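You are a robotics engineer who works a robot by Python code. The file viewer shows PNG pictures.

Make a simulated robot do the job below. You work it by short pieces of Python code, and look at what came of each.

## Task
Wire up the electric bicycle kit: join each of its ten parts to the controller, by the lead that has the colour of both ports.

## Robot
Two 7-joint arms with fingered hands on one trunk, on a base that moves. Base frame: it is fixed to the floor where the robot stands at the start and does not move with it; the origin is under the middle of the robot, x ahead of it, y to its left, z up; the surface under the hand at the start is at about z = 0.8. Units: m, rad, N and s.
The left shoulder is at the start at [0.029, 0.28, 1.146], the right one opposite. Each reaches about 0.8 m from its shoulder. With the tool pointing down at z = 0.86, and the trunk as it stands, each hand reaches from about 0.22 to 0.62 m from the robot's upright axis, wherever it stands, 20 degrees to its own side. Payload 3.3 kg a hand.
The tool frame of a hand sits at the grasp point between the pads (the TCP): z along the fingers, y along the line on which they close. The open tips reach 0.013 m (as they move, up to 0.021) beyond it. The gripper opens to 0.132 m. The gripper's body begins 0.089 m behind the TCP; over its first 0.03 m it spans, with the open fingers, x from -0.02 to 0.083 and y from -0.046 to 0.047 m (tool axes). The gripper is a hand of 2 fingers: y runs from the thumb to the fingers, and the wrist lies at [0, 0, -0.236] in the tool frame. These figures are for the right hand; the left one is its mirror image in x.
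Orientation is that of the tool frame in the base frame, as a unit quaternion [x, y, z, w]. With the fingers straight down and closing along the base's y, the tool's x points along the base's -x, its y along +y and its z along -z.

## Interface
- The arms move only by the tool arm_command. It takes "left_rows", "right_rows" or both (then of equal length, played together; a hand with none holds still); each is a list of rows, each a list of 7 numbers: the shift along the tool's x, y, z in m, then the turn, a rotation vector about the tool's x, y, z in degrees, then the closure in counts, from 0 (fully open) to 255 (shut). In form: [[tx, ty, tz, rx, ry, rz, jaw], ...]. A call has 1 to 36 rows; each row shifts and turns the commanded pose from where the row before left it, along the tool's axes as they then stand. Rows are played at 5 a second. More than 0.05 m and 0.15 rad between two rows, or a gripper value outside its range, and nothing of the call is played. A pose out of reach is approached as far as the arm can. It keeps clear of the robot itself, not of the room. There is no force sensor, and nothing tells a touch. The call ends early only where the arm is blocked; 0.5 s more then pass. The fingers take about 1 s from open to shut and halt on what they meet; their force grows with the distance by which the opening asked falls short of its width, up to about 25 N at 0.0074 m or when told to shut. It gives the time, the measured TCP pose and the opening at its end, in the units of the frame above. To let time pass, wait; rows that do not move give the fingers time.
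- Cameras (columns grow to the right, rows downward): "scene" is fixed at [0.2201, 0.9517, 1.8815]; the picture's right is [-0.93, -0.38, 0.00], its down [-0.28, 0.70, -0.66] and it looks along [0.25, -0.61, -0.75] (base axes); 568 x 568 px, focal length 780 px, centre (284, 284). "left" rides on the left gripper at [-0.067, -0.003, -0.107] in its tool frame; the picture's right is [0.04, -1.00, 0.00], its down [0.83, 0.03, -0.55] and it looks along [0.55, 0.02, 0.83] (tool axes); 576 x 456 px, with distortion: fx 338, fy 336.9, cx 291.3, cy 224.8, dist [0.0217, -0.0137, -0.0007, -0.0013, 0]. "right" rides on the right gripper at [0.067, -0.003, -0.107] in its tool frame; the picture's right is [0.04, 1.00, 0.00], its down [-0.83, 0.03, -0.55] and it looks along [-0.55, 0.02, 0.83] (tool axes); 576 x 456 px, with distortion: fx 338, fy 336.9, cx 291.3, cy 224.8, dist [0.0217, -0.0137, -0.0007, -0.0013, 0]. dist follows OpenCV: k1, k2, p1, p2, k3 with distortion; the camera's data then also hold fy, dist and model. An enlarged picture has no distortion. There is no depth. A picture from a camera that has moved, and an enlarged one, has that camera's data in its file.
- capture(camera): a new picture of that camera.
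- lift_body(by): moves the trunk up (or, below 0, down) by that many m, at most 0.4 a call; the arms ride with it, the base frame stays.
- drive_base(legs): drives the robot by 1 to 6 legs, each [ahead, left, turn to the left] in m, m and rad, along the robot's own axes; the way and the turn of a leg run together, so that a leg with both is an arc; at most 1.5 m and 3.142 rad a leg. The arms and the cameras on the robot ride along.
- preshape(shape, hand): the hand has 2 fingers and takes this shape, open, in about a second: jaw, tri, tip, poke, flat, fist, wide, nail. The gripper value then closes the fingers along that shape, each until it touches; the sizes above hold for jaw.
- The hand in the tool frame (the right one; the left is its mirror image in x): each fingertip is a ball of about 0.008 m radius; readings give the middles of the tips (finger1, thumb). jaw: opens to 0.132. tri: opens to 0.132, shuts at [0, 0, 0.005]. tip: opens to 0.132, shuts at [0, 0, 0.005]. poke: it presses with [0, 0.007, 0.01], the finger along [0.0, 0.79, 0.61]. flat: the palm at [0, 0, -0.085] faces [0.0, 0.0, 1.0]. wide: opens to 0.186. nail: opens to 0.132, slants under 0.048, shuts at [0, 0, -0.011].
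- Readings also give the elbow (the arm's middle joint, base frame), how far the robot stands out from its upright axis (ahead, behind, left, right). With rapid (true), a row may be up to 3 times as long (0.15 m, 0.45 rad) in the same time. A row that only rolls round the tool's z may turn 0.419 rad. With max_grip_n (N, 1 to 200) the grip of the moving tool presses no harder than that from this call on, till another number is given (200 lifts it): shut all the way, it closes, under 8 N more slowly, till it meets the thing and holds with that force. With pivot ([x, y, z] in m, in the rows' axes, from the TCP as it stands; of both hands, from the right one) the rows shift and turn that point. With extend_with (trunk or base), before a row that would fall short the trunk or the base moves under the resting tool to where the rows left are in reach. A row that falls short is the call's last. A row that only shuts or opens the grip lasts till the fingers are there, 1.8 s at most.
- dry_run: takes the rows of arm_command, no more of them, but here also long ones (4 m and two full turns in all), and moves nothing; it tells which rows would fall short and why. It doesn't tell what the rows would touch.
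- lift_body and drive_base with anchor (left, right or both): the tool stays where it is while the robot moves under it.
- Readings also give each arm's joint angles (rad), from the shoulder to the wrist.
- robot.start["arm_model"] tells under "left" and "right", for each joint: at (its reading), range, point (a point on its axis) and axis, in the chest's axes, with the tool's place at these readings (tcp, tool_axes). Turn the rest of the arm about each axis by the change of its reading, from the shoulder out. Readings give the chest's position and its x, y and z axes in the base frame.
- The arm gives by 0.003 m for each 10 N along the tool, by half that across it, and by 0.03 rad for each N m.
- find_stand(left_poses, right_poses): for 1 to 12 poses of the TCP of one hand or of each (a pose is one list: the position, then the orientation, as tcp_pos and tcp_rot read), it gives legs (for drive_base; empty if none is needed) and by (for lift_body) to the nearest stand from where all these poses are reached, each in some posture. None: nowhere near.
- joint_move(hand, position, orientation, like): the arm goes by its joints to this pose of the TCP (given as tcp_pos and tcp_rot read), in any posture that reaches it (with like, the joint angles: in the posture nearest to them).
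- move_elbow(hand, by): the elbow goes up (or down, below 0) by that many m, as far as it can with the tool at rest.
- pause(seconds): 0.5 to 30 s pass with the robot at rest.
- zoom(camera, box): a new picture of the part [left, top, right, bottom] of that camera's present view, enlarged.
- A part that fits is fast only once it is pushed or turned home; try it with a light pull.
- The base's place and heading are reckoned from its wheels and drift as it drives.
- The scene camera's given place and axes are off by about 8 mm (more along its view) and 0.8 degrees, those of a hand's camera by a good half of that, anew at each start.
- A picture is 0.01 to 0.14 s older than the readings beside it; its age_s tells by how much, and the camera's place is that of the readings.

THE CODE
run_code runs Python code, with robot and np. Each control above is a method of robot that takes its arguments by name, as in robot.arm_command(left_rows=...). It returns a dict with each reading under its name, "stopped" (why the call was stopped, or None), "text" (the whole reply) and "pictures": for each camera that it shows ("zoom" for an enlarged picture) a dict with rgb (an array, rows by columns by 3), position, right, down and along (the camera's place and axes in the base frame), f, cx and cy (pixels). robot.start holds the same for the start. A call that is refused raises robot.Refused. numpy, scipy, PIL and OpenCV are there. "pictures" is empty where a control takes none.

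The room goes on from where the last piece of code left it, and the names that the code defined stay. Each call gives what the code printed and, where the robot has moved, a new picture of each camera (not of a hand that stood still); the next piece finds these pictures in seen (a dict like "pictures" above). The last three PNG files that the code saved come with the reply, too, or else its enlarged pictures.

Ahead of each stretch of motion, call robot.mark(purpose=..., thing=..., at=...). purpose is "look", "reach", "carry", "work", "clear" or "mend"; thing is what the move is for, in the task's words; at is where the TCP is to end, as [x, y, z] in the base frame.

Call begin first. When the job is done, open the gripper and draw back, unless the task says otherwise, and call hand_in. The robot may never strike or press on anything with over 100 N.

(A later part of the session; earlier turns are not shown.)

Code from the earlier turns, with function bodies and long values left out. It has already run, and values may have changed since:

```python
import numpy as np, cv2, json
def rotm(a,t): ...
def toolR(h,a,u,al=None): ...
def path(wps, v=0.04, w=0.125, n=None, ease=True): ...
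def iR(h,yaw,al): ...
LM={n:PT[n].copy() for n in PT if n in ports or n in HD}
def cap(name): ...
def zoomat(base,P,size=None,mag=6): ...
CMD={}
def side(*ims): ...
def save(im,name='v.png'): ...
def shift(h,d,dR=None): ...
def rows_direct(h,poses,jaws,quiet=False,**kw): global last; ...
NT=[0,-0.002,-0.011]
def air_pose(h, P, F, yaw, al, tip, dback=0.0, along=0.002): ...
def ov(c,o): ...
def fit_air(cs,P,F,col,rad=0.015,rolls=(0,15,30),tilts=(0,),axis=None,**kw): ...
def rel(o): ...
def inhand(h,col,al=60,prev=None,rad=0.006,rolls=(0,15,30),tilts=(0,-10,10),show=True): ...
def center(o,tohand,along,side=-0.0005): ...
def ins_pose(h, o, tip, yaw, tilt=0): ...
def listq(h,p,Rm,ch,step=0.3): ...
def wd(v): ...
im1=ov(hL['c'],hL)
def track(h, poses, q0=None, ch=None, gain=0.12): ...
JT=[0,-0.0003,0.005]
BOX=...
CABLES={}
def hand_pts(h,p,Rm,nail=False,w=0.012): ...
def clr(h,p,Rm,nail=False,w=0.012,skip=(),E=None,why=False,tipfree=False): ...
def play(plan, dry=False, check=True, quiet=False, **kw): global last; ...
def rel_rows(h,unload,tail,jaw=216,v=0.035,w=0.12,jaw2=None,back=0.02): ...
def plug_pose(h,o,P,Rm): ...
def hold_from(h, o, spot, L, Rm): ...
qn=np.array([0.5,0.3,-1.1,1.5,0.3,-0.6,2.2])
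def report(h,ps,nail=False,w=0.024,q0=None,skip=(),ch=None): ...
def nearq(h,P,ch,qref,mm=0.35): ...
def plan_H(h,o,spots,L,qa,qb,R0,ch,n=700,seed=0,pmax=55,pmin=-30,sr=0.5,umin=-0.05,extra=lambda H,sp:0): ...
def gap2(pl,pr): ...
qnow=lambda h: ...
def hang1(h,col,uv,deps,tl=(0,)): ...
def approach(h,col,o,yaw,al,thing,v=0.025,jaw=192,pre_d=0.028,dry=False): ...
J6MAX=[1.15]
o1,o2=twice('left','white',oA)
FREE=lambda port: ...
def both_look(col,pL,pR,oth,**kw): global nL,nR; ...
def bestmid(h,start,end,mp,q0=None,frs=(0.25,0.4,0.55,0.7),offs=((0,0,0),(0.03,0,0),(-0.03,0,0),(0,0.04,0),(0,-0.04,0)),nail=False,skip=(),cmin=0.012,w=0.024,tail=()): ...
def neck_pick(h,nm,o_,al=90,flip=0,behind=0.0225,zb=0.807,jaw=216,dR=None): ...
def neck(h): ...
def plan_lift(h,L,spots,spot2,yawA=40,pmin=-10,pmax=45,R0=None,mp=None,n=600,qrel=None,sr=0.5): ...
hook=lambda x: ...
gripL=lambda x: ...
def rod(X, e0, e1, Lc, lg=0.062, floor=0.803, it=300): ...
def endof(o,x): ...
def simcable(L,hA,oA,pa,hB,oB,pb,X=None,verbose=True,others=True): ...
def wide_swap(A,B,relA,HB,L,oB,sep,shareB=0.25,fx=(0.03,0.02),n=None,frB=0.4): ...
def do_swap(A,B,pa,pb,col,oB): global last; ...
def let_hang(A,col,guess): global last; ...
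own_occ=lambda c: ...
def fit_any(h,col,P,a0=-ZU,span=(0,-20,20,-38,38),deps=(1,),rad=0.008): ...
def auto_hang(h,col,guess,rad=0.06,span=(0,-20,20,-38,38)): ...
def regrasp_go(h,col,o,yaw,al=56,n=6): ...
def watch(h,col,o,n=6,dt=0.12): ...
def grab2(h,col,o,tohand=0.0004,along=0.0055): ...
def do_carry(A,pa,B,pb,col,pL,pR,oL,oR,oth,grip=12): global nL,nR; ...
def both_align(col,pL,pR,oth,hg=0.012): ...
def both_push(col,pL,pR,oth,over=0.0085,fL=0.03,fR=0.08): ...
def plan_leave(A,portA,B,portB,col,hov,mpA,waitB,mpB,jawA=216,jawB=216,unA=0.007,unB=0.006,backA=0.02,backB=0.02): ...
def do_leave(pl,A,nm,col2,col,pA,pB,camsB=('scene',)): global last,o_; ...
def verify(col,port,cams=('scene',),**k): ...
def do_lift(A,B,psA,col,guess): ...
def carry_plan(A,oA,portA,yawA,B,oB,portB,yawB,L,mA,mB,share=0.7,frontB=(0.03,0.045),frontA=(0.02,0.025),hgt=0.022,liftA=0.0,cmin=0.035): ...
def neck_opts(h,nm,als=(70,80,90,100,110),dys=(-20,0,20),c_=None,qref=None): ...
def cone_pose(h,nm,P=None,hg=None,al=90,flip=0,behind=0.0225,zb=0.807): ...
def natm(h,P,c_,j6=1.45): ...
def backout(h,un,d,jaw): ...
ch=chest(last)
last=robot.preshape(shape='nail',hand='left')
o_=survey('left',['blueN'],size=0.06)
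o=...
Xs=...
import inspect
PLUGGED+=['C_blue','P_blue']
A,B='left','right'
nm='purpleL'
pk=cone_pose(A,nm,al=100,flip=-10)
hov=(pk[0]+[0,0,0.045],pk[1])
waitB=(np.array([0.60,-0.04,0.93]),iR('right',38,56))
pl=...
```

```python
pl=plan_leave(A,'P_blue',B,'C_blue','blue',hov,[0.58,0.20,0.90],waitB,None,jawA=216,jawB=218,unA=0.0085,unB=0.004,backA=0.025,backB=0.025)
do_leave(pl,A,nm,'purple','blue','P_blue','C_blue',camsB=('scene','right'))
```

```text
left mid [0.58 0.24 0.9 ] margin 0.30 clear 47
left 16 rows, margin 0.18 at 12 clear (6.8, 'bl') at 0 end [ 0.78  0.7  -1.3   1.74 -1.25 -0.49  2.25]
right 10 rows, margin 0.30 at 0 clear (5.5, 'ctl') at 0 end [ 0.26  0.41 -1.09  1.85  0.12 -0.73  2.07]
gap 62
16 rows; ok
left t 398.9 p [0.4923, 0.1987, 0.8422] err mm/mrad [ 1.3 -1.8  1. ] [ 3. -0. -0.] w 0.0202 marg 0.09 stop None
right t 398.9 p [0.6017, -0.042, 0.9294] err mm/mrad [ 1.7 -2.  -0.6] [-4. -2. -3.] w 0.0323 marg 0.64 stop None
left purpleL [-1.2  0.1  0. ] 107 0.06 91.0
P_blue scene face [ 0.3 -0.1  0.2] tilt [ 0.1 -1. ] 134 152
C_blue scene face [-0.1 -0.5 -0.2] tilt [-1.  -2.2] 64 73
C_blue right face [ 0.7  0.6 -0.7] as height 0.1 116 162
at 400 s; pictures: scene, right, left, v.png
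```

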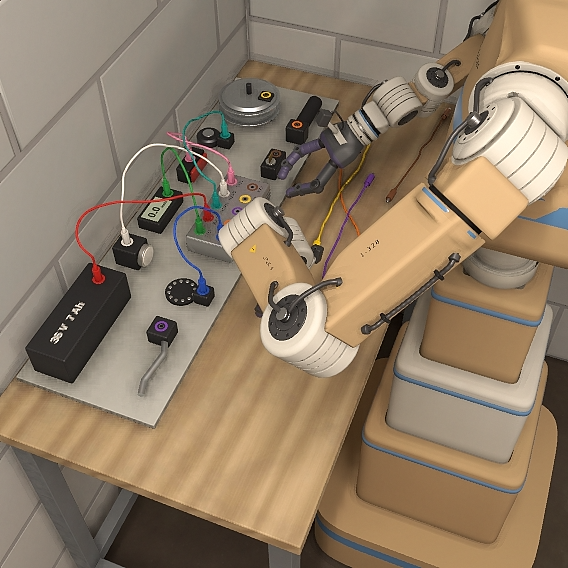

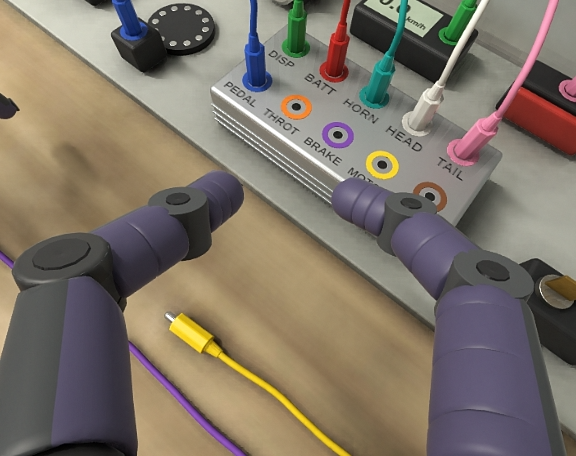

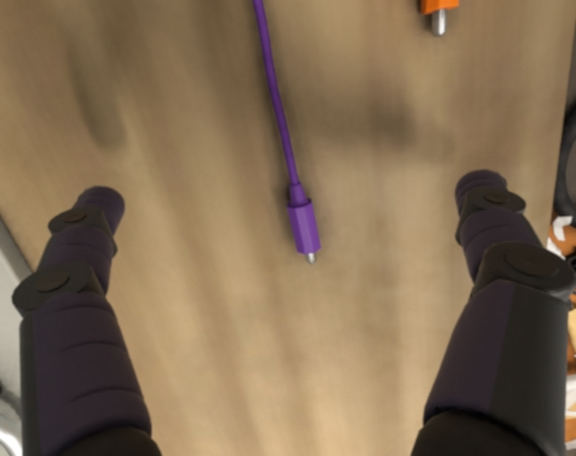

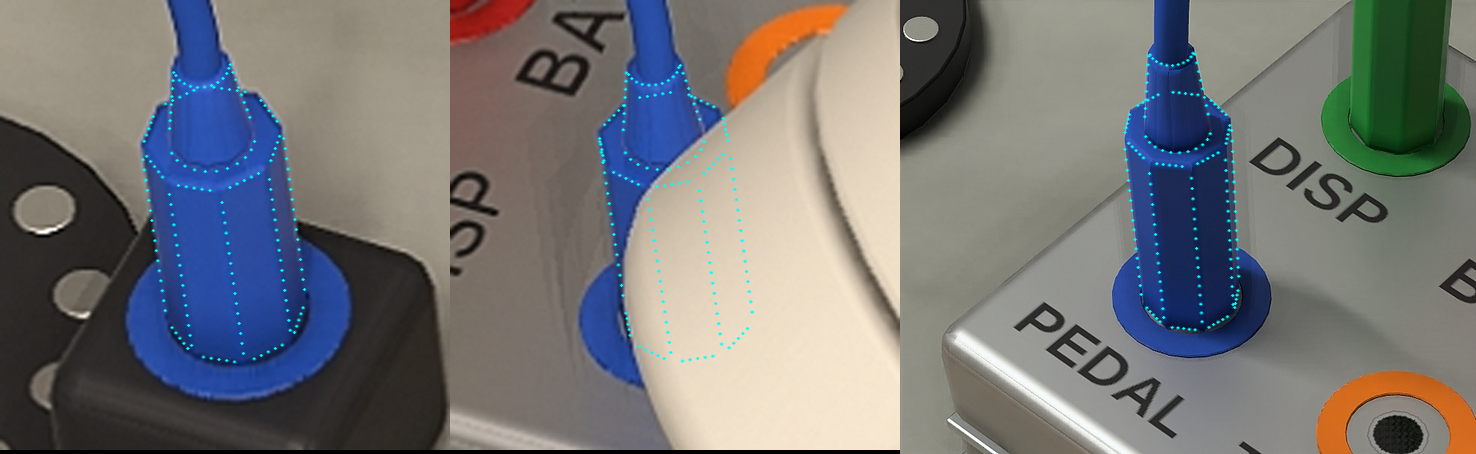

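```python
print(qnow('left').round(2));print([j['range'] for j in robot.start['arm_model']['left']['joints']] if 'joints' in robot.start['arm_model']['left'] else robot.start['arm_model']['left'].keys())
pk=cone_pose(A,nm,al=100,flip=-10);listq('left',*pk,ch,step=0.2)
print(last['left_elbow'] if 'left_elbow' in last else [k for k in last if 'elbow' in k])
```

```text
[ 0.66  0.66 -1.1   1.76 -1.38 -0.57  2.25]
dict_keys(['at', 'range', 'point', 'axis', 'slides', 'tcp', 'tool_axes'])
   [ 1.38  0.42 -2.52  1.69 -0.4  -0.19  2.6 ] 0.05 [0.49 0.36 1.27]
   [ 1.28  0.52 -2.3   1.67 -0.56 -0.23  2.48] 0.26 [0.47 0.39 1.25]
   [ 1.14  0.61 -2.05  1.66 -0.72 -0.29  2.37] 0.52 [0.45 0.4  1.22]
   [ 1.02  0.65 -1.84  1.64 -0.84 -0.34  2.28] 0.62 [0.44 0.41 1.2 ]
   [ 0.87  0.67 -1.6   1.62 -0.96 -0.41  2.19] 0.50 [0.42 0.42 1.18]
   [ 0.72  0.66 -1.35  1.6  -1.08 -0.5   2.09] 0.38 [0.4  0.42 1.16]
   [ 0.57  0.63 -1.08  1.57 -1.21 -0.6   2.  ] 0.26 [0.37 0.41 1.14]
   [ 0.43  0.56 -0.82  1.54 -1.33 -0.72  1.9 ] 0.14 [0.35 0.4  1.11]
   [ 0.31  0.46 -0.57  1.51 -1.45 -0.86  1.79] 0.02 [0.33 0.37 1.09]
   [ 0.08 -0.1  -0.23  1.51  1.45 -1.67 -1.35] 0.02 [0.28 0.23 1.06]
   [ 0.04 -0.1  -0.21  1.56  1.25 -1.65 -1.18] 0.22 [0.27 0.22 1.05]
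   [-0.   -0.11 -0.17  1.6   1.04 -1.65 -1.02] 0.29 [0.26 0.22 1.05]
   [-0.04 -0.12 -0.13  1.64  0.84 -1.64 -0.86] 0.28 [0.25 0.22 1.05]
   [-0.06 -0.13 -0.08  1.67  0.64 -1.63 -0.72] 0.27 [0.24 0.22 1.05]
   [-0.08 -0.15 -0.02  1.68  0.44 -1.63 -0.57] 0.25 [0.23 0.22 1.05]
   [-0.09 -0.16  0.03  1.7   0.24 -1.63 -0.43] 0.24 [0.23 0.21 1.05]
   [-0.09 -0.18  0.1   1.7   0.04 -1.63 -0.3 ] 0.22 [0.23 0.21 1.05]
   [-0.09 -0.19  0.16  1.7  -0.16 -1.63 -0.16] 0.21 [0.23 0.21 1.05]
   [-0.08 -0.21  0.22  1.69 -0.36 -1.63 -0.02] 0.19 [0.23 0.21 1.05]
   [-0.06 -0.22  0.28  1.67 -0.56 -1.63  0.12] 0.18 [0.24 0.21 1.06]
   [-0.03 -0.23  0.34  1.65 -0.76 -1.64  0.27] 0.17 [0.25 0.2  1.06]
   [-0.   -0.23  0.4   1.62 -0.96 -1.64  0.42] 0.17 [0.25 0.21 1.06]
   [ 0.04 -0.23  0.45  1.58 -1.16 -1.65  0.58] 0.17 [0.26 0.21 1.06]
   [ 0.08 -0.22  0.5   1.53 -1.37 -1.66  0.74] 0.10 [0.28 0.21 1.06]
[0.3921, 0.4211, 1.1568]
at 400 s; pictures: none, as the robot has not moved
```

```python
robot.mark(purpose='reach',thing='purple lead',at=[float(x) for x in pk[0]])
neck_pick(A,nm,o_,al=100,flip=-10)
print(qnow('left').round(2))
```

```text
left t 402.6 p [0.492, 0.198, 0.7981] err mm/mrad [ 1.8 -2.5  1.9] [-0. -1. -0.] w 0.0136 marg 0.30 stop None
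[ 0.64  0.64 -1.21  1.6  -1.17 -0.56  2.06]
at 403 s; pictures: scene, left, v.png
```

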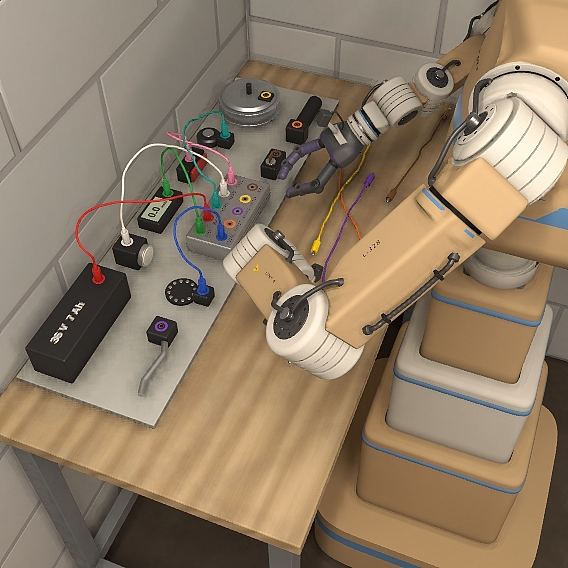

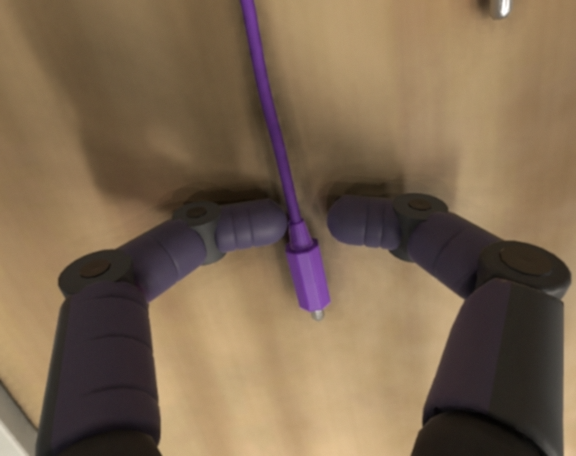

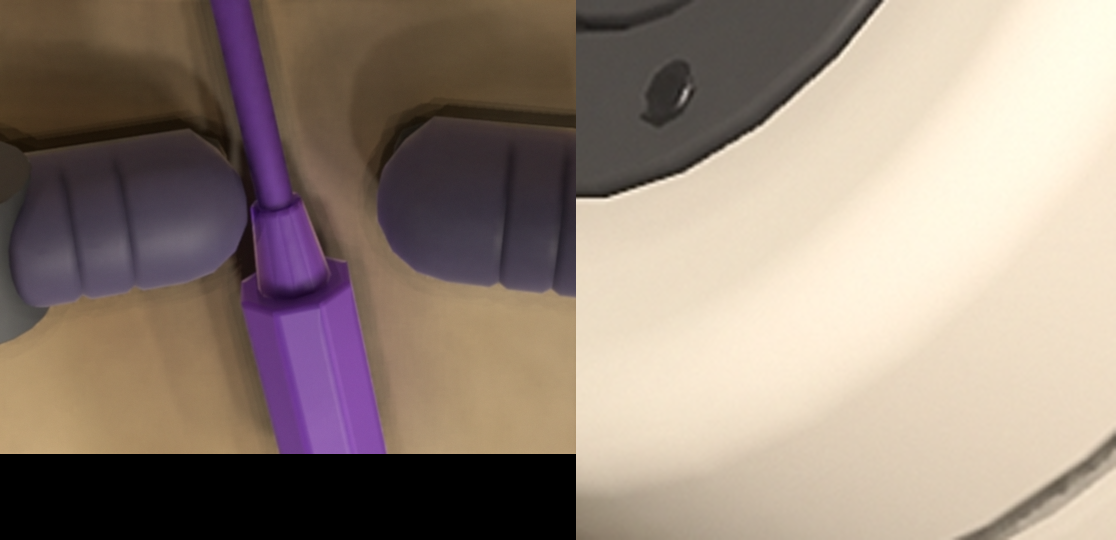

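```python
p0,R0_=CMD[A]
rows_direct(A,[(p0+[0,0,d],R0_) for d in(0.0012,0.0018,0.0022,0.0022)],[255]*4,max_grip_n=5)
p_=CMD[A][0]+CMD[A][1]@NT
save(side(zoomat(cap(A),p_,size=0.05)['rgb']))
```

```text
left t 403.9 p [0.4904, 0.1976, 0.8] err mm/mrad [ 0.2 -2.9  1.6] [-0. -1. -0.] w 0.0 marg 0.29 stop None
at 404 s; pictures: scene, left, v.png
```

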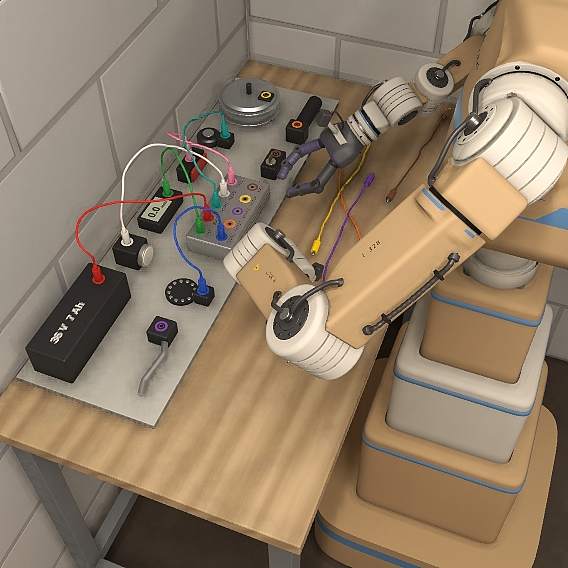

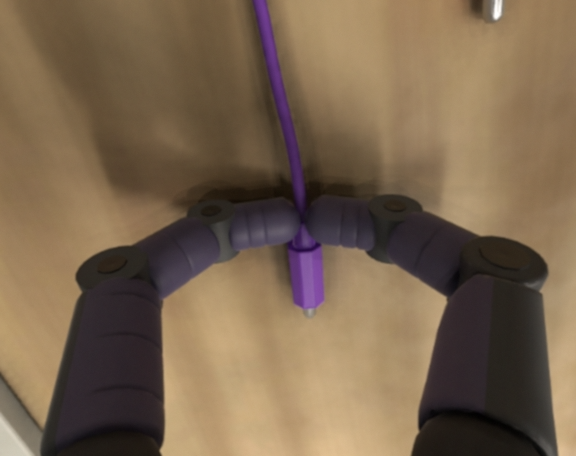

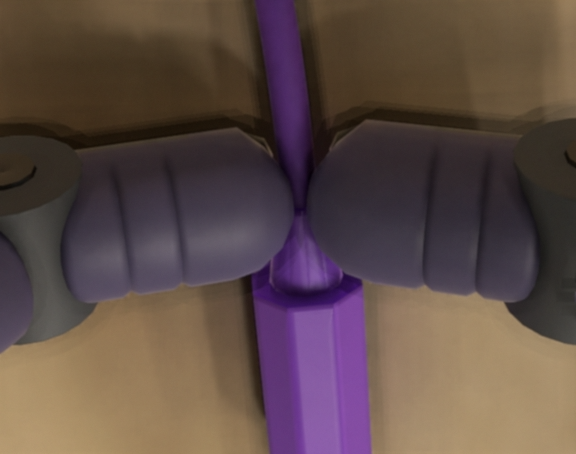

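```python
L=0.465;col='purple';J6MAX[0]=1.15
spot2=np.array([0.60,0.17,0.88])
R0h=toolR('left',[.7,.3,-.65],-np.array([.4,-.9,0]),np.radians(90))
psA,spot1=plan_lift(A,L,([0.60,0.03,0.87],[0.625,0.10,0.875]),spot2,mp=[0.53,0.22,1.05],R0=R0h,pmin=15,n=800,sr=0.35)
print([np.round(p[0],3).tolist() for p in psA][::2])
ms,qs,E=track(A,psA);print(ms.round(2));print(qs[::3].round(2))
def dragcheck(A,psA,far,L,B):
    far=np.array(far,float);Y,rr=hand_pts(B,*CMD[B]);out=[]
    for x in psA:
        t=x[0]+x[1]@NT;dz=t[2]-0.807;Le=L-0.03
        if dz>=Le*0.95: break
        r=np.sqrt(Le**2-dz**2);d=(far-t)*[1,1,0];n=np.linalg.norm(d)
        if n>r: far=np.r_[(t+d/n*r)[:2],0.807]
        X=t+np.linspace(0,1,30)[:,None]*(far-t)
        out.append((far[:2].round(2).tolist(),round(float((np.linalg.norm(X[:,None]-Y[None],axis=2)-rr).min())*1e3)))
    print(out)
dragcheck(A,psA,LM['purpleR'],L,B)
```

```text
H [0.67  0.046 1.282] z [ 0.44 -0.9   0.03] a [ 0.67  0.3  -0.68] spot [0.625 0.03  0.87 ] [ 0.87  0.84 -0.85  2.03 -0.32  0.05  1.98] m 0.49
left mid [0.6  0.22 1.05] margin 0.30 clear 69
left 20 rows, margin 0.18 at 1 clear (28.7, 'table') at 0 end [ 0.88  0.84 -0.86  2.02 -0.32  0.04  1.98]
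gap 159
22 rows; ok
[[0.49, 0.201, 0.803], [0.49, 0.201, 0.826], [0.503, 0.204, 0.895], [0.526, 0.209, 0.935], [0.549, 0.213, 0.967], [0.573, 0.217, 1.0], [0.6, 0.22, 1.051], [0.623, 0.199, 1.115], [0.641, 0.157, 1.172], [0.656, 0.108, 1.223], [0.668, 0.056, 1.272]]
[0.3  0.3  0.3  0.26 0.34 0.46 0.45 0.44 0.46 0.49 0.53 0.58 0.61 0.61
 0.59 0.56 0.53 0.51 0.49 0.48 0.48 0.49]
[[ 0.67  0.66 -1.24  1.61 -1.16 -0.54  2.08]
 [ 0.9   0.75 -1.42  1.85 -1.21 -0.43  2.34]
 [ 0.92  1.08 -1.36  2.07 -0.88 -0.25  2.12]
 [ 0.73  1.26 -1.23  2.02 -0.52  0.05  1.84]
 [ 0.64  1.31 -1.15  1.9  -0.24  0.39  1.77]
 [ 0.69  1.25 -1.04  1.96 -0.16  0.4   1.87]
 [ 0.84  1.08 -1.02  2.03 -0.16  0.22  1.96]
 [ 0.98  0.89 -1.03  2.03 -0.2   0.05  2.02]]
[([0.5, -0.23], 138), ([0.5, -0.23], 134), ([0.5, -0.23], 128), ([0.5, -0.23], 112), ([0.5, -0.22], 96), ([0.5, -0.21], 86), ([0.5, -0.2], 78), ([0.5, -0.19], 71), ([0.5, -0.18], 66), ([0.5, -0.17], 61), ([0.51, -0.16], 56), ([0.51, -0.14], 52), ([0.51, -0.12], 48), ([0.52, -0.1], 44), ([0.53, -0.08], 40), ([0.53, -0.07], 35), ([0.54, -0.05], 34), ([0.55, -0.03], 39)]
at 404 s; pictures: scene
```

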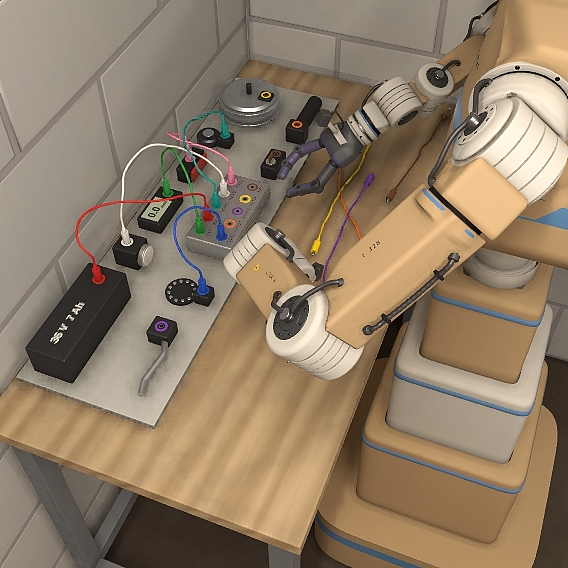

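```python
def plan_lift2(h,L,spots,spot2,mids,yawA=40,pmin=-10,pmax=45,R0=None,n=600,sr=0.5,seed=0):
    oV=neck(h);pk=CMD[h];lift=[(pk[0]+[0,0,d_],pk[1]) for d_ in(0.004,0.012)];up=(pk[0]+[0,0,0.035],pk[1]);q0=qnow(h)
    relA=plug_pose(h,oV,spot2,iR(h,yawA,68));qrel=nearq(h,relA,ch,qn,0.5)[0]
    H,spot1,qH=plan_H(h,oV,spots,L,q0,qrel,R0,ch,pmin=pmin,pmax=pmax,n=n,sr=sr,seed=seed)
    m_=bestmid(h,up,H,mids,nail=True,frs=(0.4,0.55,0.7,0.85,1.0),offs=((0,0,0),))
    ps=lift+path([lift[-1],up,m_,H],0.038,0.12);report(h,ps[2:],nail=True);o='right' if h=='left' else 'left';print('gap',gap2(*((ps,[CMD[o]]) if h=='left' else ([CMD[o]],ps))));play({h:(ps,None)},dry=True)
    return ps,spot1
psA,spot1=plan_lift2(A,L,([0.60,0.08,0.87],[0.615,0.11,0.875]),spot2,[0.555,0.25,1.10],R0=R0h,pmin=15,n=800,sr=0.35)
print([np.round(p[0],3).tolist() for p in psA][::2])
ms,qs,E=track(A,psA);print(ms.round(2));print(qs[::3].round(2))
dragcheck(A,psA,LM['purpleR'],L,B)
```

```text
H [0.66  0.109 1.287] z [ 0.45 -0.89  0.03] a [ 0.67  0.31 -0.68] spot [0.615 0.093 0.875] [ 0.79  1.05 -0.77  2.06 -0.28  0.21  2.04] m 0.45
left mid [0.555 0.25  1.1  ] margin 0.30 clear 68
left 21 rows, margin 0.18 at 1 clear (27.7, 'table') at 0 end [ 0.77  1.02 -0.72  2.06 -0.32  0.2   2.03]
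gap 159
23 rows; ok
[[0.49, 0.201, 0.802], [0.49, 0.201, 0.825], [0.494, 0.206, 0.896], [0.502, 0.216, 0.942], [0.511, 0.225, 0.975], [0.521, 0.235, 1.005], [0.533, 0.243, 1.04], [0.553, 0.25, 1.094], [0.58, 0.231, 1.157], [0.609, 0.19, 1.209], [0.639, 0.143, 1.256], [0.66, 0.109, 1.287]]
[0.3  0.3  0.3  0.26 0.34 0.4  0.34 0.32 0.32 0.34 0.37 0.41 0.46 0.51
 0.53 0.51 0.48 0.45 0.43 0.42 0.42 0.44 0.45]
[[ 0.66  0.65 -1.23  1.61 -1.16 -0.54  2.07]
 [ 0.9   0.75 -1.43  1.86 -1.21 -0.43  2.35]
 [ 0.92  1.14 -1.38  2.17 -0.88 -0.28  2.16]
 [ 0.81  1.42 -1.42  2.17 -0.4   0.03  1.83]
 [ 0.36  1.51 -1.11  2.05 -0.04  0.41  1.7 ]
 [ 0.12  1.51 -0.79  2.    0.16  0.63  1.82]
 [ 0.36  1.35 -0.68  2.08 -0.04  0.47  1.92]
 [ 0.73  1.07 -0.73  2.07 -0.28  0.23  2.02]]
[([0.5, -0.23], 138), ([0.5, -0.23], 135), ([0.5, -0.23], 129), ([0.5, -0.23], 113), ([0.5, -0.21], 98), ([0.5, -0.2], 89), ([0.5, -0.19], 83), ([0.5, -0.18], 79), ([0.5, -0.17], 76), ([0.5, -0.15], 73), ([0.5, -0.14], 72), ([0.5, -0.13], 71), ([0.5, -0.11], 70), ([0.5, -0.09], 71), ([0.51, -0.06], 75), ([0.51, -0.04], 80), ([0.52, -0.01], 84), ([0.53, 0.01], 90), ([0.54, 0.04], 101)]
at 404 s; pictures: scene
```

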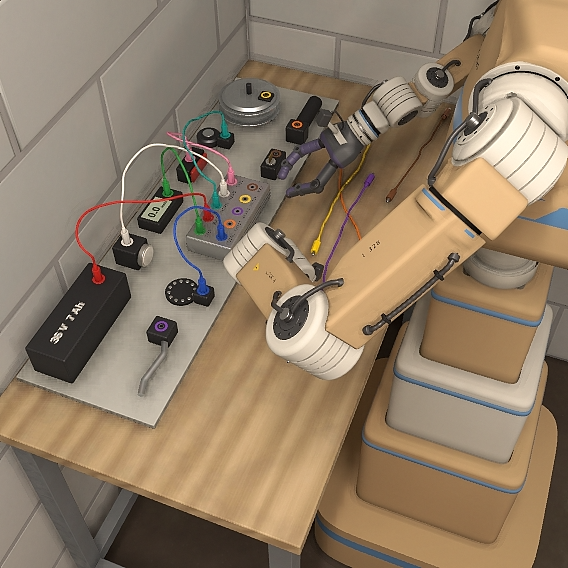

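```python
oB=do_lift(A,B,psA,col,spot1-[0,0.02,0]);print(oB['P'].round(4) if oB else None, oB['F'][:,0].round(2) if oB else None)
```

```text
left t 409.0 p [0.6594, 0.1076, 1.2883] err mm/mrad [-0.2 -1.2  1. ] [ 4. -6. -1.] w 0.0 marg 0.43 stop None
   [0.6134 0.0566 0.8754] [ 0.6 -1.9] 99 137
   [0.6131 0.0555 0.8758] [-1.  -6.1] 96 151
   [0.6134 0.0563 0.8749] [-1.6 -7.7] 95 153
along 49.9 tohand -67.5 side -72.4 mm; alpha 56.6 sidetilt 1.7 roll -22.5; n 112/137 rms 0.09
[0.6134 0.0566 0.8754] [ 0.01 -0.03 -1.  ]
at 413 s; pictures: scene, left, v.png
```

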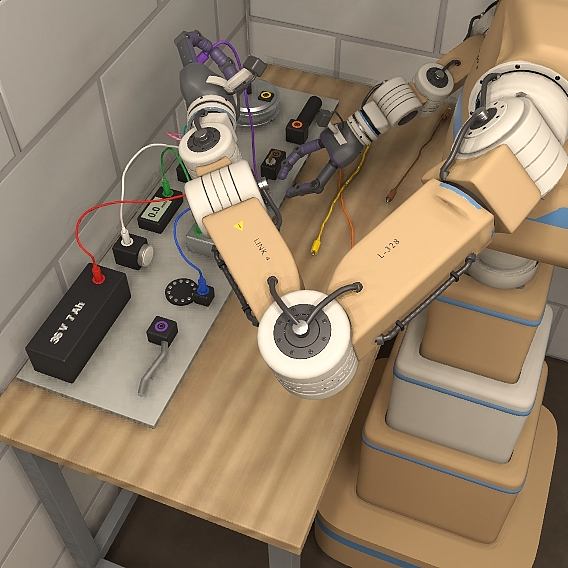

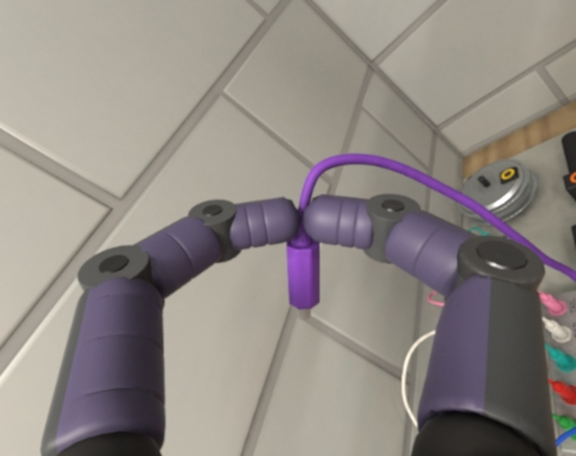

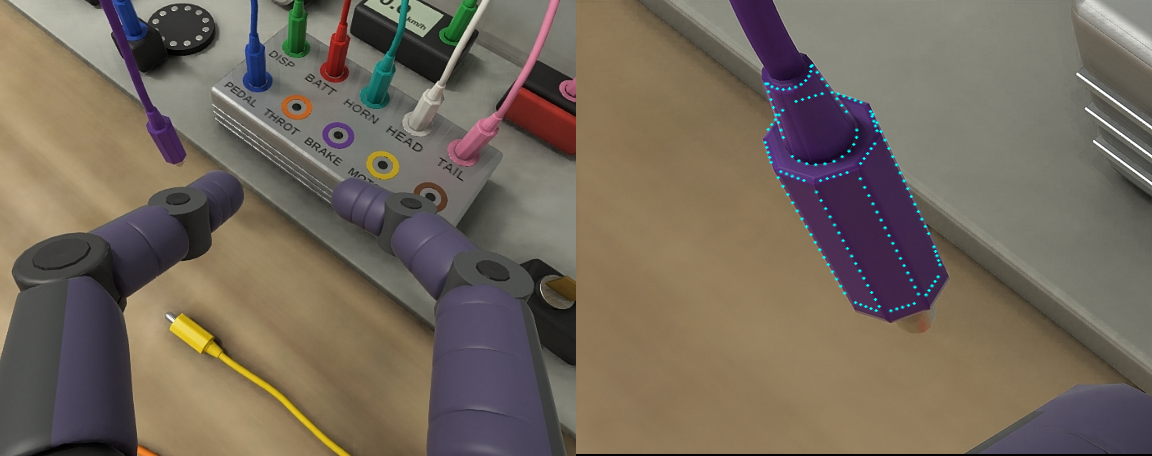

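```python
def yawopts(h,o,al=56):
    seen_=[]
    for yaw in(-10,10,30,50,70,90):
        g=air_pose(h,o['P'],o['F'],yaw,al,JT,dback=0,along=0.0055);z=g[1][:,2];y=np.degrees(np.arctan2(z[1]*(1 if h=='right' else -1),z[0]))
        if any(abs(y-s_)<3 for s_ in seen_): continue
        seen_.append(y);q,m=nearq(h,g,ch,qnow(h),0.2);print('ask',yaw,'yaw %.0f'%y,'z',z.round(2),None if q is None else q.round(2),'m %.2f'%m,clr(h,*g,why=True,w=0.032))
yawopts(B,oB)
approach(B,col,oB,55,56,'purple lead',dry=True);approach(B,col,oB,20,56,'purple lead',dry=True)
```

```text
ask -10 yaw -29 z [ 0.73 -0.41 -0.54] None m -1.00 (26.7, 'cab_blue')
ask 10 yaw 15 z [ 0.8   0.22 -0.56] [ 0.45 -0.16 -1.66  1.13  0.88 -0.88  2.17] m 0.24 (48.8, 'ctl')
ask 50 yaw 61 z [ 0.4   0.71 -0.58] [ 0.53  0.21 -1.19  1.37 -0.28 -0.37  2.15] m 0.62 (37.0, 'ctl')
ask 90 yaw 106 z [-0.23  0.78 -0.59] None m -1.00 (13.2, 'cab_blue')
right 7 rows, margin 0.62 at 6 clear (37.0, 'ctl') at 6 end [ 0.53  0.22 -1.19  1.36 -0.28 -0.36  2.15]
7 rows; ok
right 7 rows, margin 0.19 at 6 clear (48.8, 'ctl') at 6 end [ 0.26 -0.21 -1.37  1.13  0.88 -0.67  1.87]
7 rows; ok
at 415 s; pictures: scene
```

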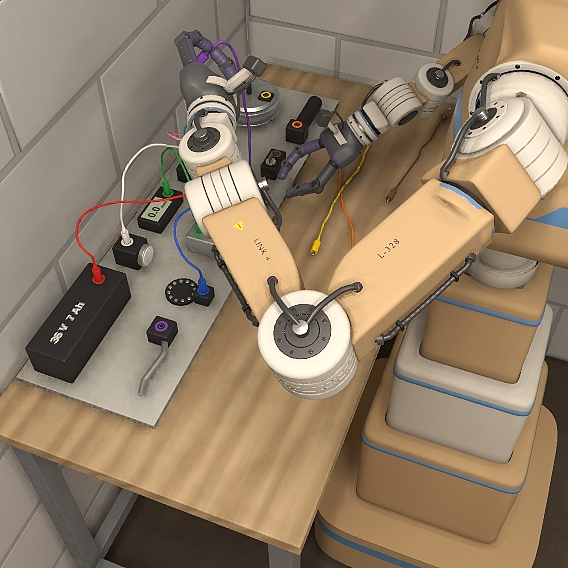

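```python
oB=approach(B,col,oB,55,56,'purple lead')
```

```text
right 7 rows, margin 0.62 at 6 clear (37.0, 'ctl') at 6 end [ 0.53  0.22 -1.19  1.36 -0.28 -0.36  2.15]
right t 416.8 p [0.6102, 0.0534, 0.8814] err mm/mrad [ 0.2 -1.3 -2.4] [-4. -1. -8.] w 0.0326 marg 0.63 stop None
[0.6235 0.0706 0.8708] tilt [7.3 8.8] along 12.4 tohand -16.5 side -0.2 mm; alpha 43.1 sidetilt 0.5 roll -1.8; n 61/120 rms 0.13 [120]
[0.6232 0.0706 0.8755] tilt [ 1.7 -0.9] along 4.1 tohand -18.4 side -0.3 mm; alpha 54.4 sidetilt 0.4 roll 2.2; n 102/148 rms 0.11 [148]
at 417 s; pictures: scene, right, v.png
```

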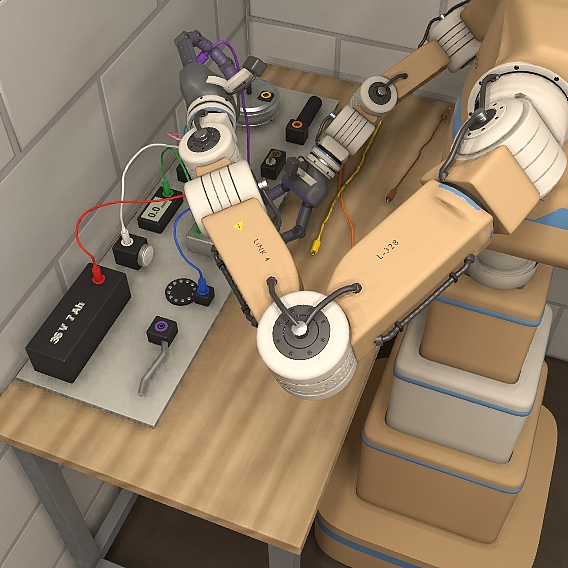

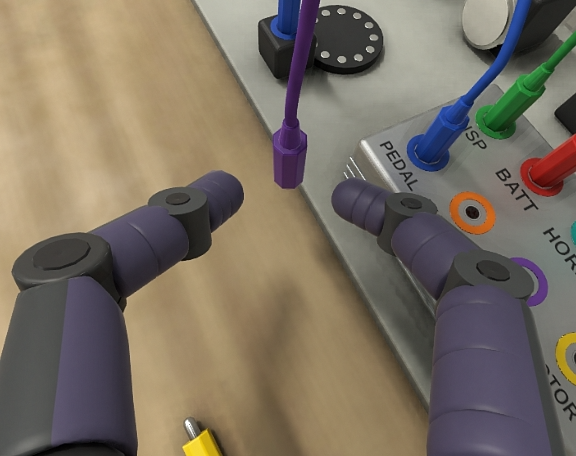

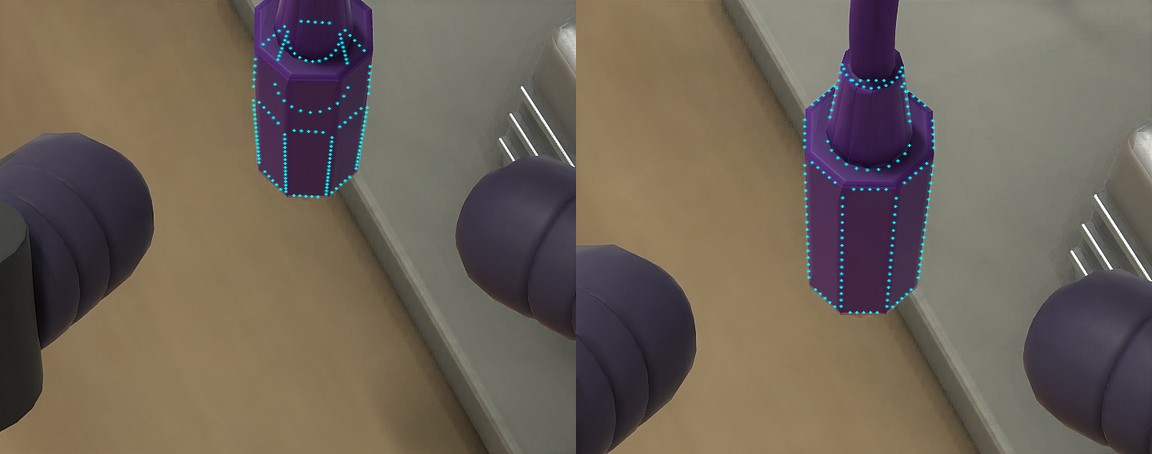

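```python
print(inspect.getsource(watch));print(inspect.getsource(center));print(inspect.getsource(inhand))
o,amp=watch(B,col,oB);print(amp,o['P'].round(4));save(side(o['im']))
```

```text
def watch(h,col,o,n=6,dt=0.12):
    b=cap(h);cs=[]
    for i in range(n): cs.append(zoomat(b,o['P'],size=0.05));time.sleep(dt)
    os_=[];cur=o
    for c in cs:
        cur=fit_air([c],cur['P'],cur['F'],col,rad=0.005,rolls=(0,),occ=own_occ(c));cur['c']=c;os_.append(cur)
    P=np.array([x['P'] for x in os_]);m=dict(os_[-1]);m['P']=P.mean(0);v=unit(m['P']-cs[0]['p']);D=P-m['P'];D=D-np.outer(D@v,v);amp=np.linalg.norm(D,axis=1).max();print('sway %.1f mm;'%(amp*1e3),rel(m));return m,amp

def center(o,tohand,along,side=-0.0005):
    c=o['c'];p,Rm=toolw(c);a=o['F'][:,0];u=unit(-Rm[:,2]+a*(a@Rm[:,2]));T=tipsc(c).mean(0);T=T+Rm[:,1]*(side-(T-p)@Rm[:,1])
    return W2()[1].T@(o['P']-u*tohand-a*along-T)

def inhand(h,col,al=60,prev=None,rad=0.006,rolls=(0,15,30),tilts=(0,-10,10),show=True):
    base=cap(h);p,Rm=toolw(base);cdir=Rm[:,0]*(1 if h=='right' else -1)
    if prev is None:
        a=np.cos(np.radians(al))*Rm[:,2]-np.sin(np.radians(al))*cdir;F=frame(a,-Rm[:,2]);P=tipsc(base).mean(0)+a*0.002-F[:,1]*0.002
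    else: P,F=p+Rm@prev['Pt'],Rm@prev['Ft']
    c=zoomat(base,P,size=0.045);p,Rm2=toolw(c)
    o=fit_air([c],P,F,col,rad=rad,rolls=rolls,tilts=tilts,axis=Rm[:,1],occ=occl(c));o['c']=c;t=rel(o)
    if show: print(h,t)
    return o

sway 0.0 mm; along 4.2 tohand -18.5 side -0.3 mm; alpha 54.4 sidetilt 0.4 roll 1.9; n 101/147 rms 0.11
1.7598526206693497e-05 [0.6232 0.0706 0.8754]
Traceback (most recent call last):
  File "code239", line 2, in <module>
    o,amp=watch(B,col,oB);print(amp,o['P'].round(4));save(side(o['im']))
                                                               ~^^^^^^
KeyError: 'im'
at 417 s; pictures: 1762_zoom.png, 1763_zoom.png, 1764_zoom.png
```

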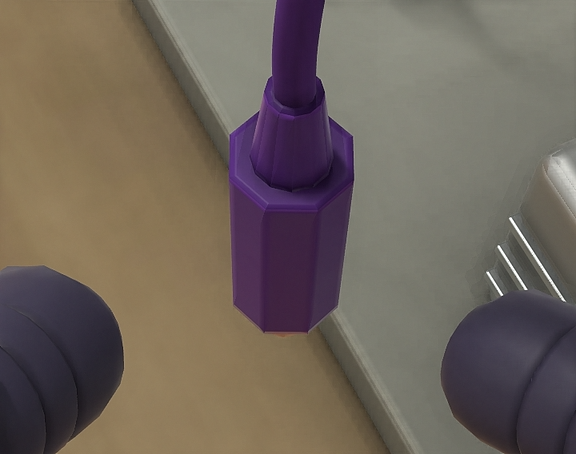

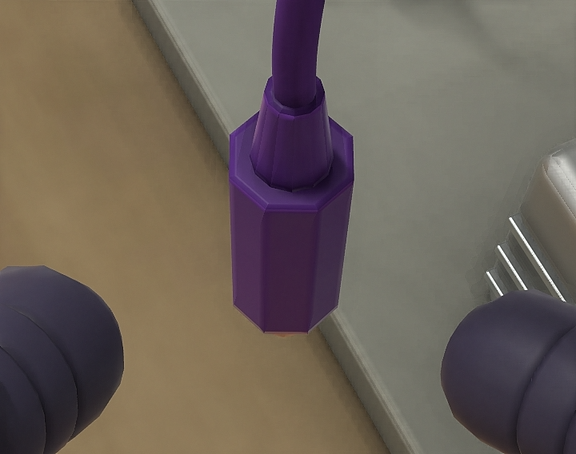

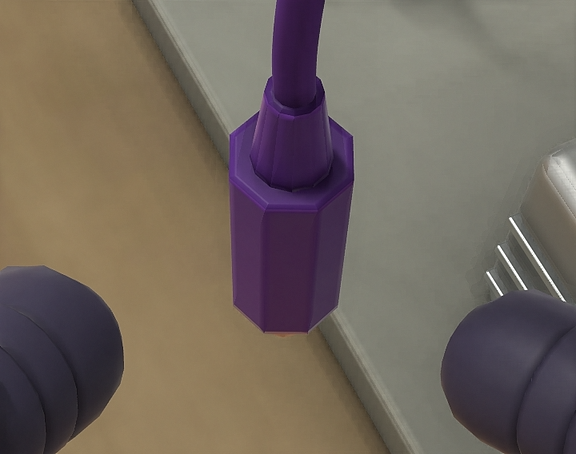

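```python
c=zoomat(cap(B),o['P'],size=0.05)
o2=fit_air([c],o['P'],o['F'],col,rad=0.004,rolls=(0,),tilts=(0,-8,8),occ=own_occ(c));o2['c']=c;print(rel(o2),o2['P'].round(4),o2['F'][:,0].round(3))
im1=ov(c,o2)
oB=grab2(B,col,o2,tohand=0.0002)
save(side(im1,ov(oB['c'],oB)))
```

```text
Traceback (most recent call last):
  File "code240", line 2, in <module>
    o2=fit_air([c],o['P'],o['F'],col,rad=0.004,rolls=(0,),tilts=(0,-8,8),occ=own_occ(c));o2['c']=c;print(rel(o2),o2['P'].round(4),o2['F'][:,0].round(3))
  File "code45", line 23, in fit_air
    Ft=F if t==0 else rotm(axis,np.radians(t))@F;Ps=[P]
                      ~~~~^^^^^^^^^^^^^^^^^^^^
  File "code8", line 8, in rotm
    K=np.array([[0,-a[2],a[1]],[a[2],0,-a[0]],[-a[1],a[0],0]]);return np.eye(3)+np.sin(t)*K+(1-np.cos(t))*K@K
                    ~^^^
TypeError: 'NoneType' object is not subscriptable
at 417 s; pictures: 1766_zoom.png
```

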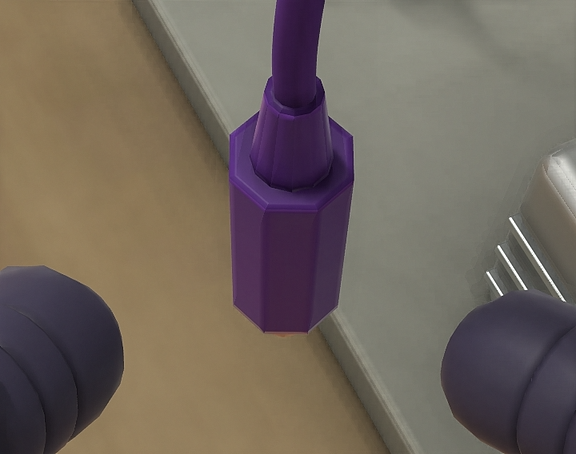

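```python
ims=[]
for t in(0,-5,-10):
    F_=rotm(CMD[B][1][:,1],np.radians(t))@o['F']
    o2=fit_air([c],o['P'],F_,col,rad=0.003,rolls=(0,),occ=own_occ(c));o2['c']=c;print(t,rel(o2),o2['P'].round(4),o2['F'][:,0].round(3));ims.append((o2,ov(c,o2)))
save(side(*[x[1] for x in ims]))
```

```text
0 along 4.3 tohand -18.5 side -0.3 mm; alpha 54.4 sidetilt 0.4 roll 2.0; n 104/147 rms 0.11 [0.6232 0.0706 0.8754] [ 0.03  -0.016 -0.999]
-5 along 4.0 tohand -18.4 side -0.3 mm; alpha 54.5 sidetilt 0.3 roll 3.2; n 100/148 rms 0.09 [0.6232 0.0706 0.8756] [ 0.028 -0.017 -0.999]
-10 along 4.2 tohand -18.7 side -0.3 mm; alpha 54.9 sidetilt 0.4 roll 2.0; n 97/148 rms 0.12 [0.6233 0.0708 0.8753] [ 0.025 -0.024 -0.999]
at 417 s; pictures: v.png
```

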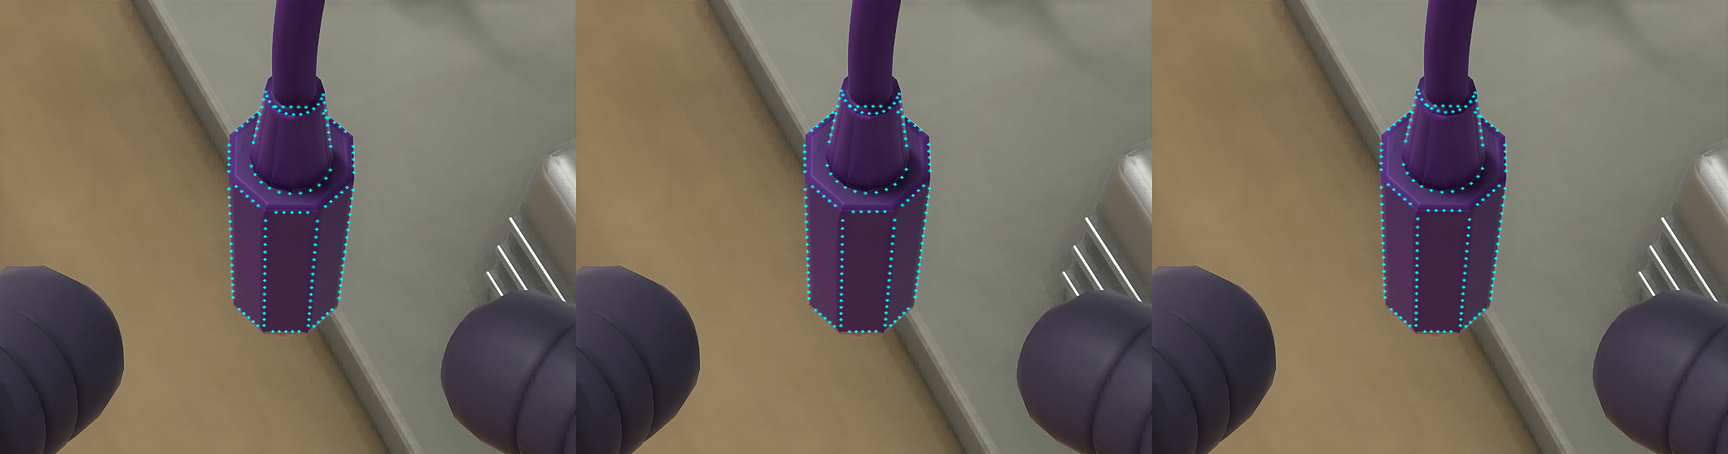

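```python
def still(h,col,o,n=2):
    global last
    for i in range(n):
        last=robot.pause(seconds=0.5)
        c=zoomat(cap(h),o['P'],size=0.06);o=fit_air([c],o['P'],o['F'],col,rad=0.014,rolls=(0,),occ=own_occ(c));o['c']=c;print(round(last['time'],2) if 'time' in last else '',o['P'].round(4),rel(o))
    return o
o3=still(B,col,ims[0][0],1);save(side(ov(o3['c'],o3)))
```

```text
[0.6237 0.0716 0.875 ] along 4.8 tohand -19.5 side -0.2 mm; alpha 54.4 sidetilt 0.4 roll 1.4; n 109/148 rms 0.11
at 417 s; pictures: scene, v.png
```

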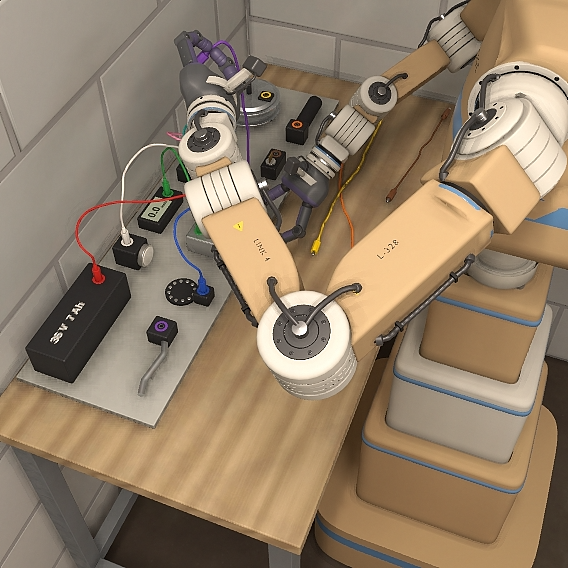

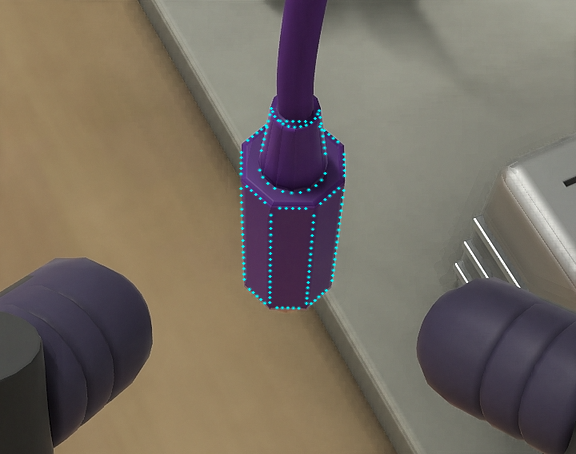

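```python
o3['P']=(o3['P']+ims[0][0]['P'])/2
g=shift(B,center(o3,0.0002,0.0055));rows_direct(B,[((CMD[B][0]+g[0])/2,g[1]),g,g],[198,207,207],quiet=True)
o,amp=watch(B,col,o3);d=center(o,0.0002,0.0055);a=wd(o['F'][:,0]);d=d-a*(a@d);print(d*1e3)
def shut(h,col,o,tohand=0.0002,along=0.0055):
    d=center(o,tohand,along);a=wd(o['F'][:,0]);d=d-a*(a@d)
    mv_=np.linalg.norm(d)>0.0008;g=shift(h,d*0.8) if mv_ else CMD[h]
    rows_direct(h,[g,g] if mv_ else [g],[207,255] if mv_ else [255],max_grip_n=5)
    return inhand(h,col,prev=o,rolls=(0,),tilts=(0,-10,10))
if np.linalg.norm(d)<0.004 and amp<0.0012:
    oB=shut(B,col,o);save(side(ov(o['c'],o),ov(oB['c'],oB)))
else: save(side(ov(o['c'],o)))
```

```text
sway 0.0 mm; along 5.8 tohand -0.6 side 0.1 mm; alpha 54.4 sidetilt 0.3 roll 3.3; n 104/148 rms 0.10
[0.84997607 0.39734599 0.01847203]
right t 419.3 p [0.6204, 0.0704, 0.8827] err mm/mrad [ 0.3 -1.3 -2.1] [-6. -2. -9.] w 0.0084 marg 0.56 stop None
right along 4.3 tohand -0.7 side 1.0 mm; alpha 54.4 sidetilt -0.5 roll 2.6; n 98/120 rms 0.09
at 419 s; pictures: scene, right, v.png
```

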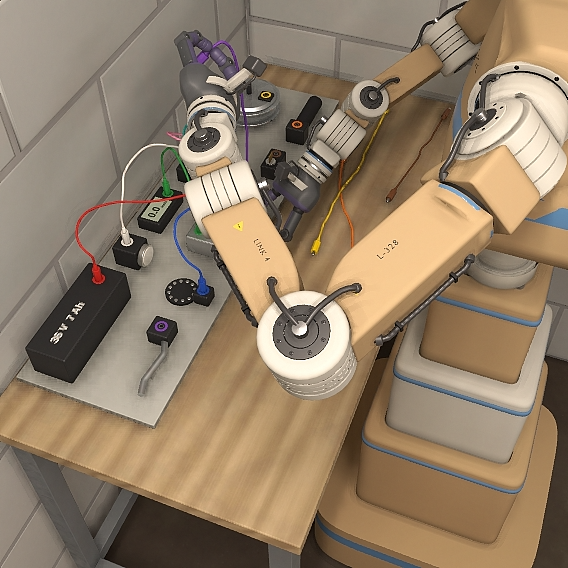

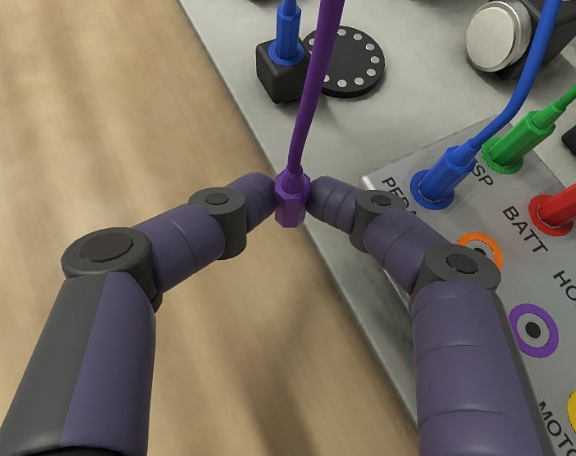

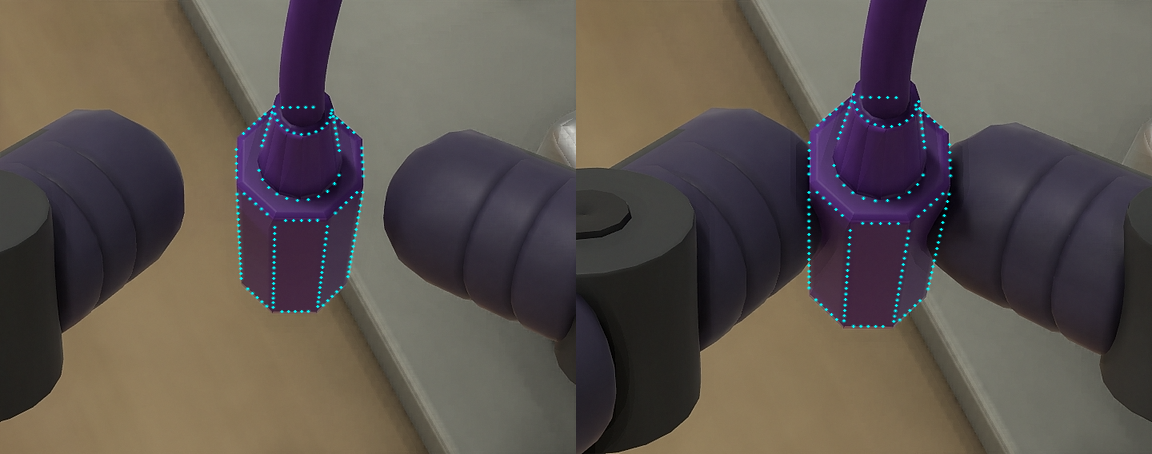

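```python
hv=ins_pose(B,oB,LM['C_purple']+[0,0,0.022],25);qhv,m=nearq(B,hv,ch,qnow(B),0.3);print(qhv.round(2),m)
HB,spot2,qB=plan_H(B,oB,([0.585,0.13,0.875],[0.61,0.22,0.89]),L,qnow(B),qhv,iR(B,55,70),ch,pmax=62,pmin=35,n=900,sr=0.35,umin=0.1)
relA=plug_pose(A,neck(A),spot2+[0,0,0.015],iR(A,40,72));print(relA[0].round(3),nearq(A,relA,ch,qnow(A),0.3))
pa,pb,Xs=wide_swap(A,B,relA,HB,L,oB,0.31)
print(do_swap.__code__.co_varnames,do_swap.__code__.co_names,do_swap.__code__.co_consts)
```

```text
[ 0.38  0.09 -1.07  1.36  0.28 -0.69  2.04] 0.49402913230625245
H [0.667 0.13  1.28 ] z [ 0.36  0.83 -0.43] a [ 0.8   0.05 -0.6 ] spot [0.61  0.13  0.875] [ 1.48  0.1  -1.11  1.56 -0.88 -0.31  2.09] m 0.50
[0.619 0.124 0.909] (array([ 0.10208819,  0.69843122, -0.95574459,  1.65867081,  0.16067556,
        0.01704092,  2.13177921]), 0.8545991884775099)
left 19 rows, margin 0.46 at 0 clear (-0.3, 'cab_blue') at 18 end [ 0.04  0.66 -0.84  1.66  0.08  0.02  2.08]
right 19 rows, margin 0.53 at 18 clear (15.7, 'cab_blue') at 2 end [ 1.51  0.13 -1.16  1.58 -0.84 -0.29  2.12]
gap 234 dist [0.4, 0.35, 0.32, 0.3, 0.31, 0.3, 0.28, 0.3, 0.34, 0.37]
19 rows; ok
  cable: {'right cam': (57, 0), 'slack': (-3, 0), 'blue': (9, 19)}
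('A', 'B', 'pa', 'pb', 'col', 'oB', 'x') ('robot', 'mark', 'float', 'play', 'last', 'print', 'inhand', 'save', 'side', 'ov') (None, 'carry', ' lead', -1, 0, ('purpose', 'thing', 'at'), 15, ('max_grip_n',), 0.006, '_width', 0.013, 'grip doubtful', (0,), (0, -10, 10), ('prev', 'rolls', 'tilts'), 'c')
at 419 s; pictures: scene
```

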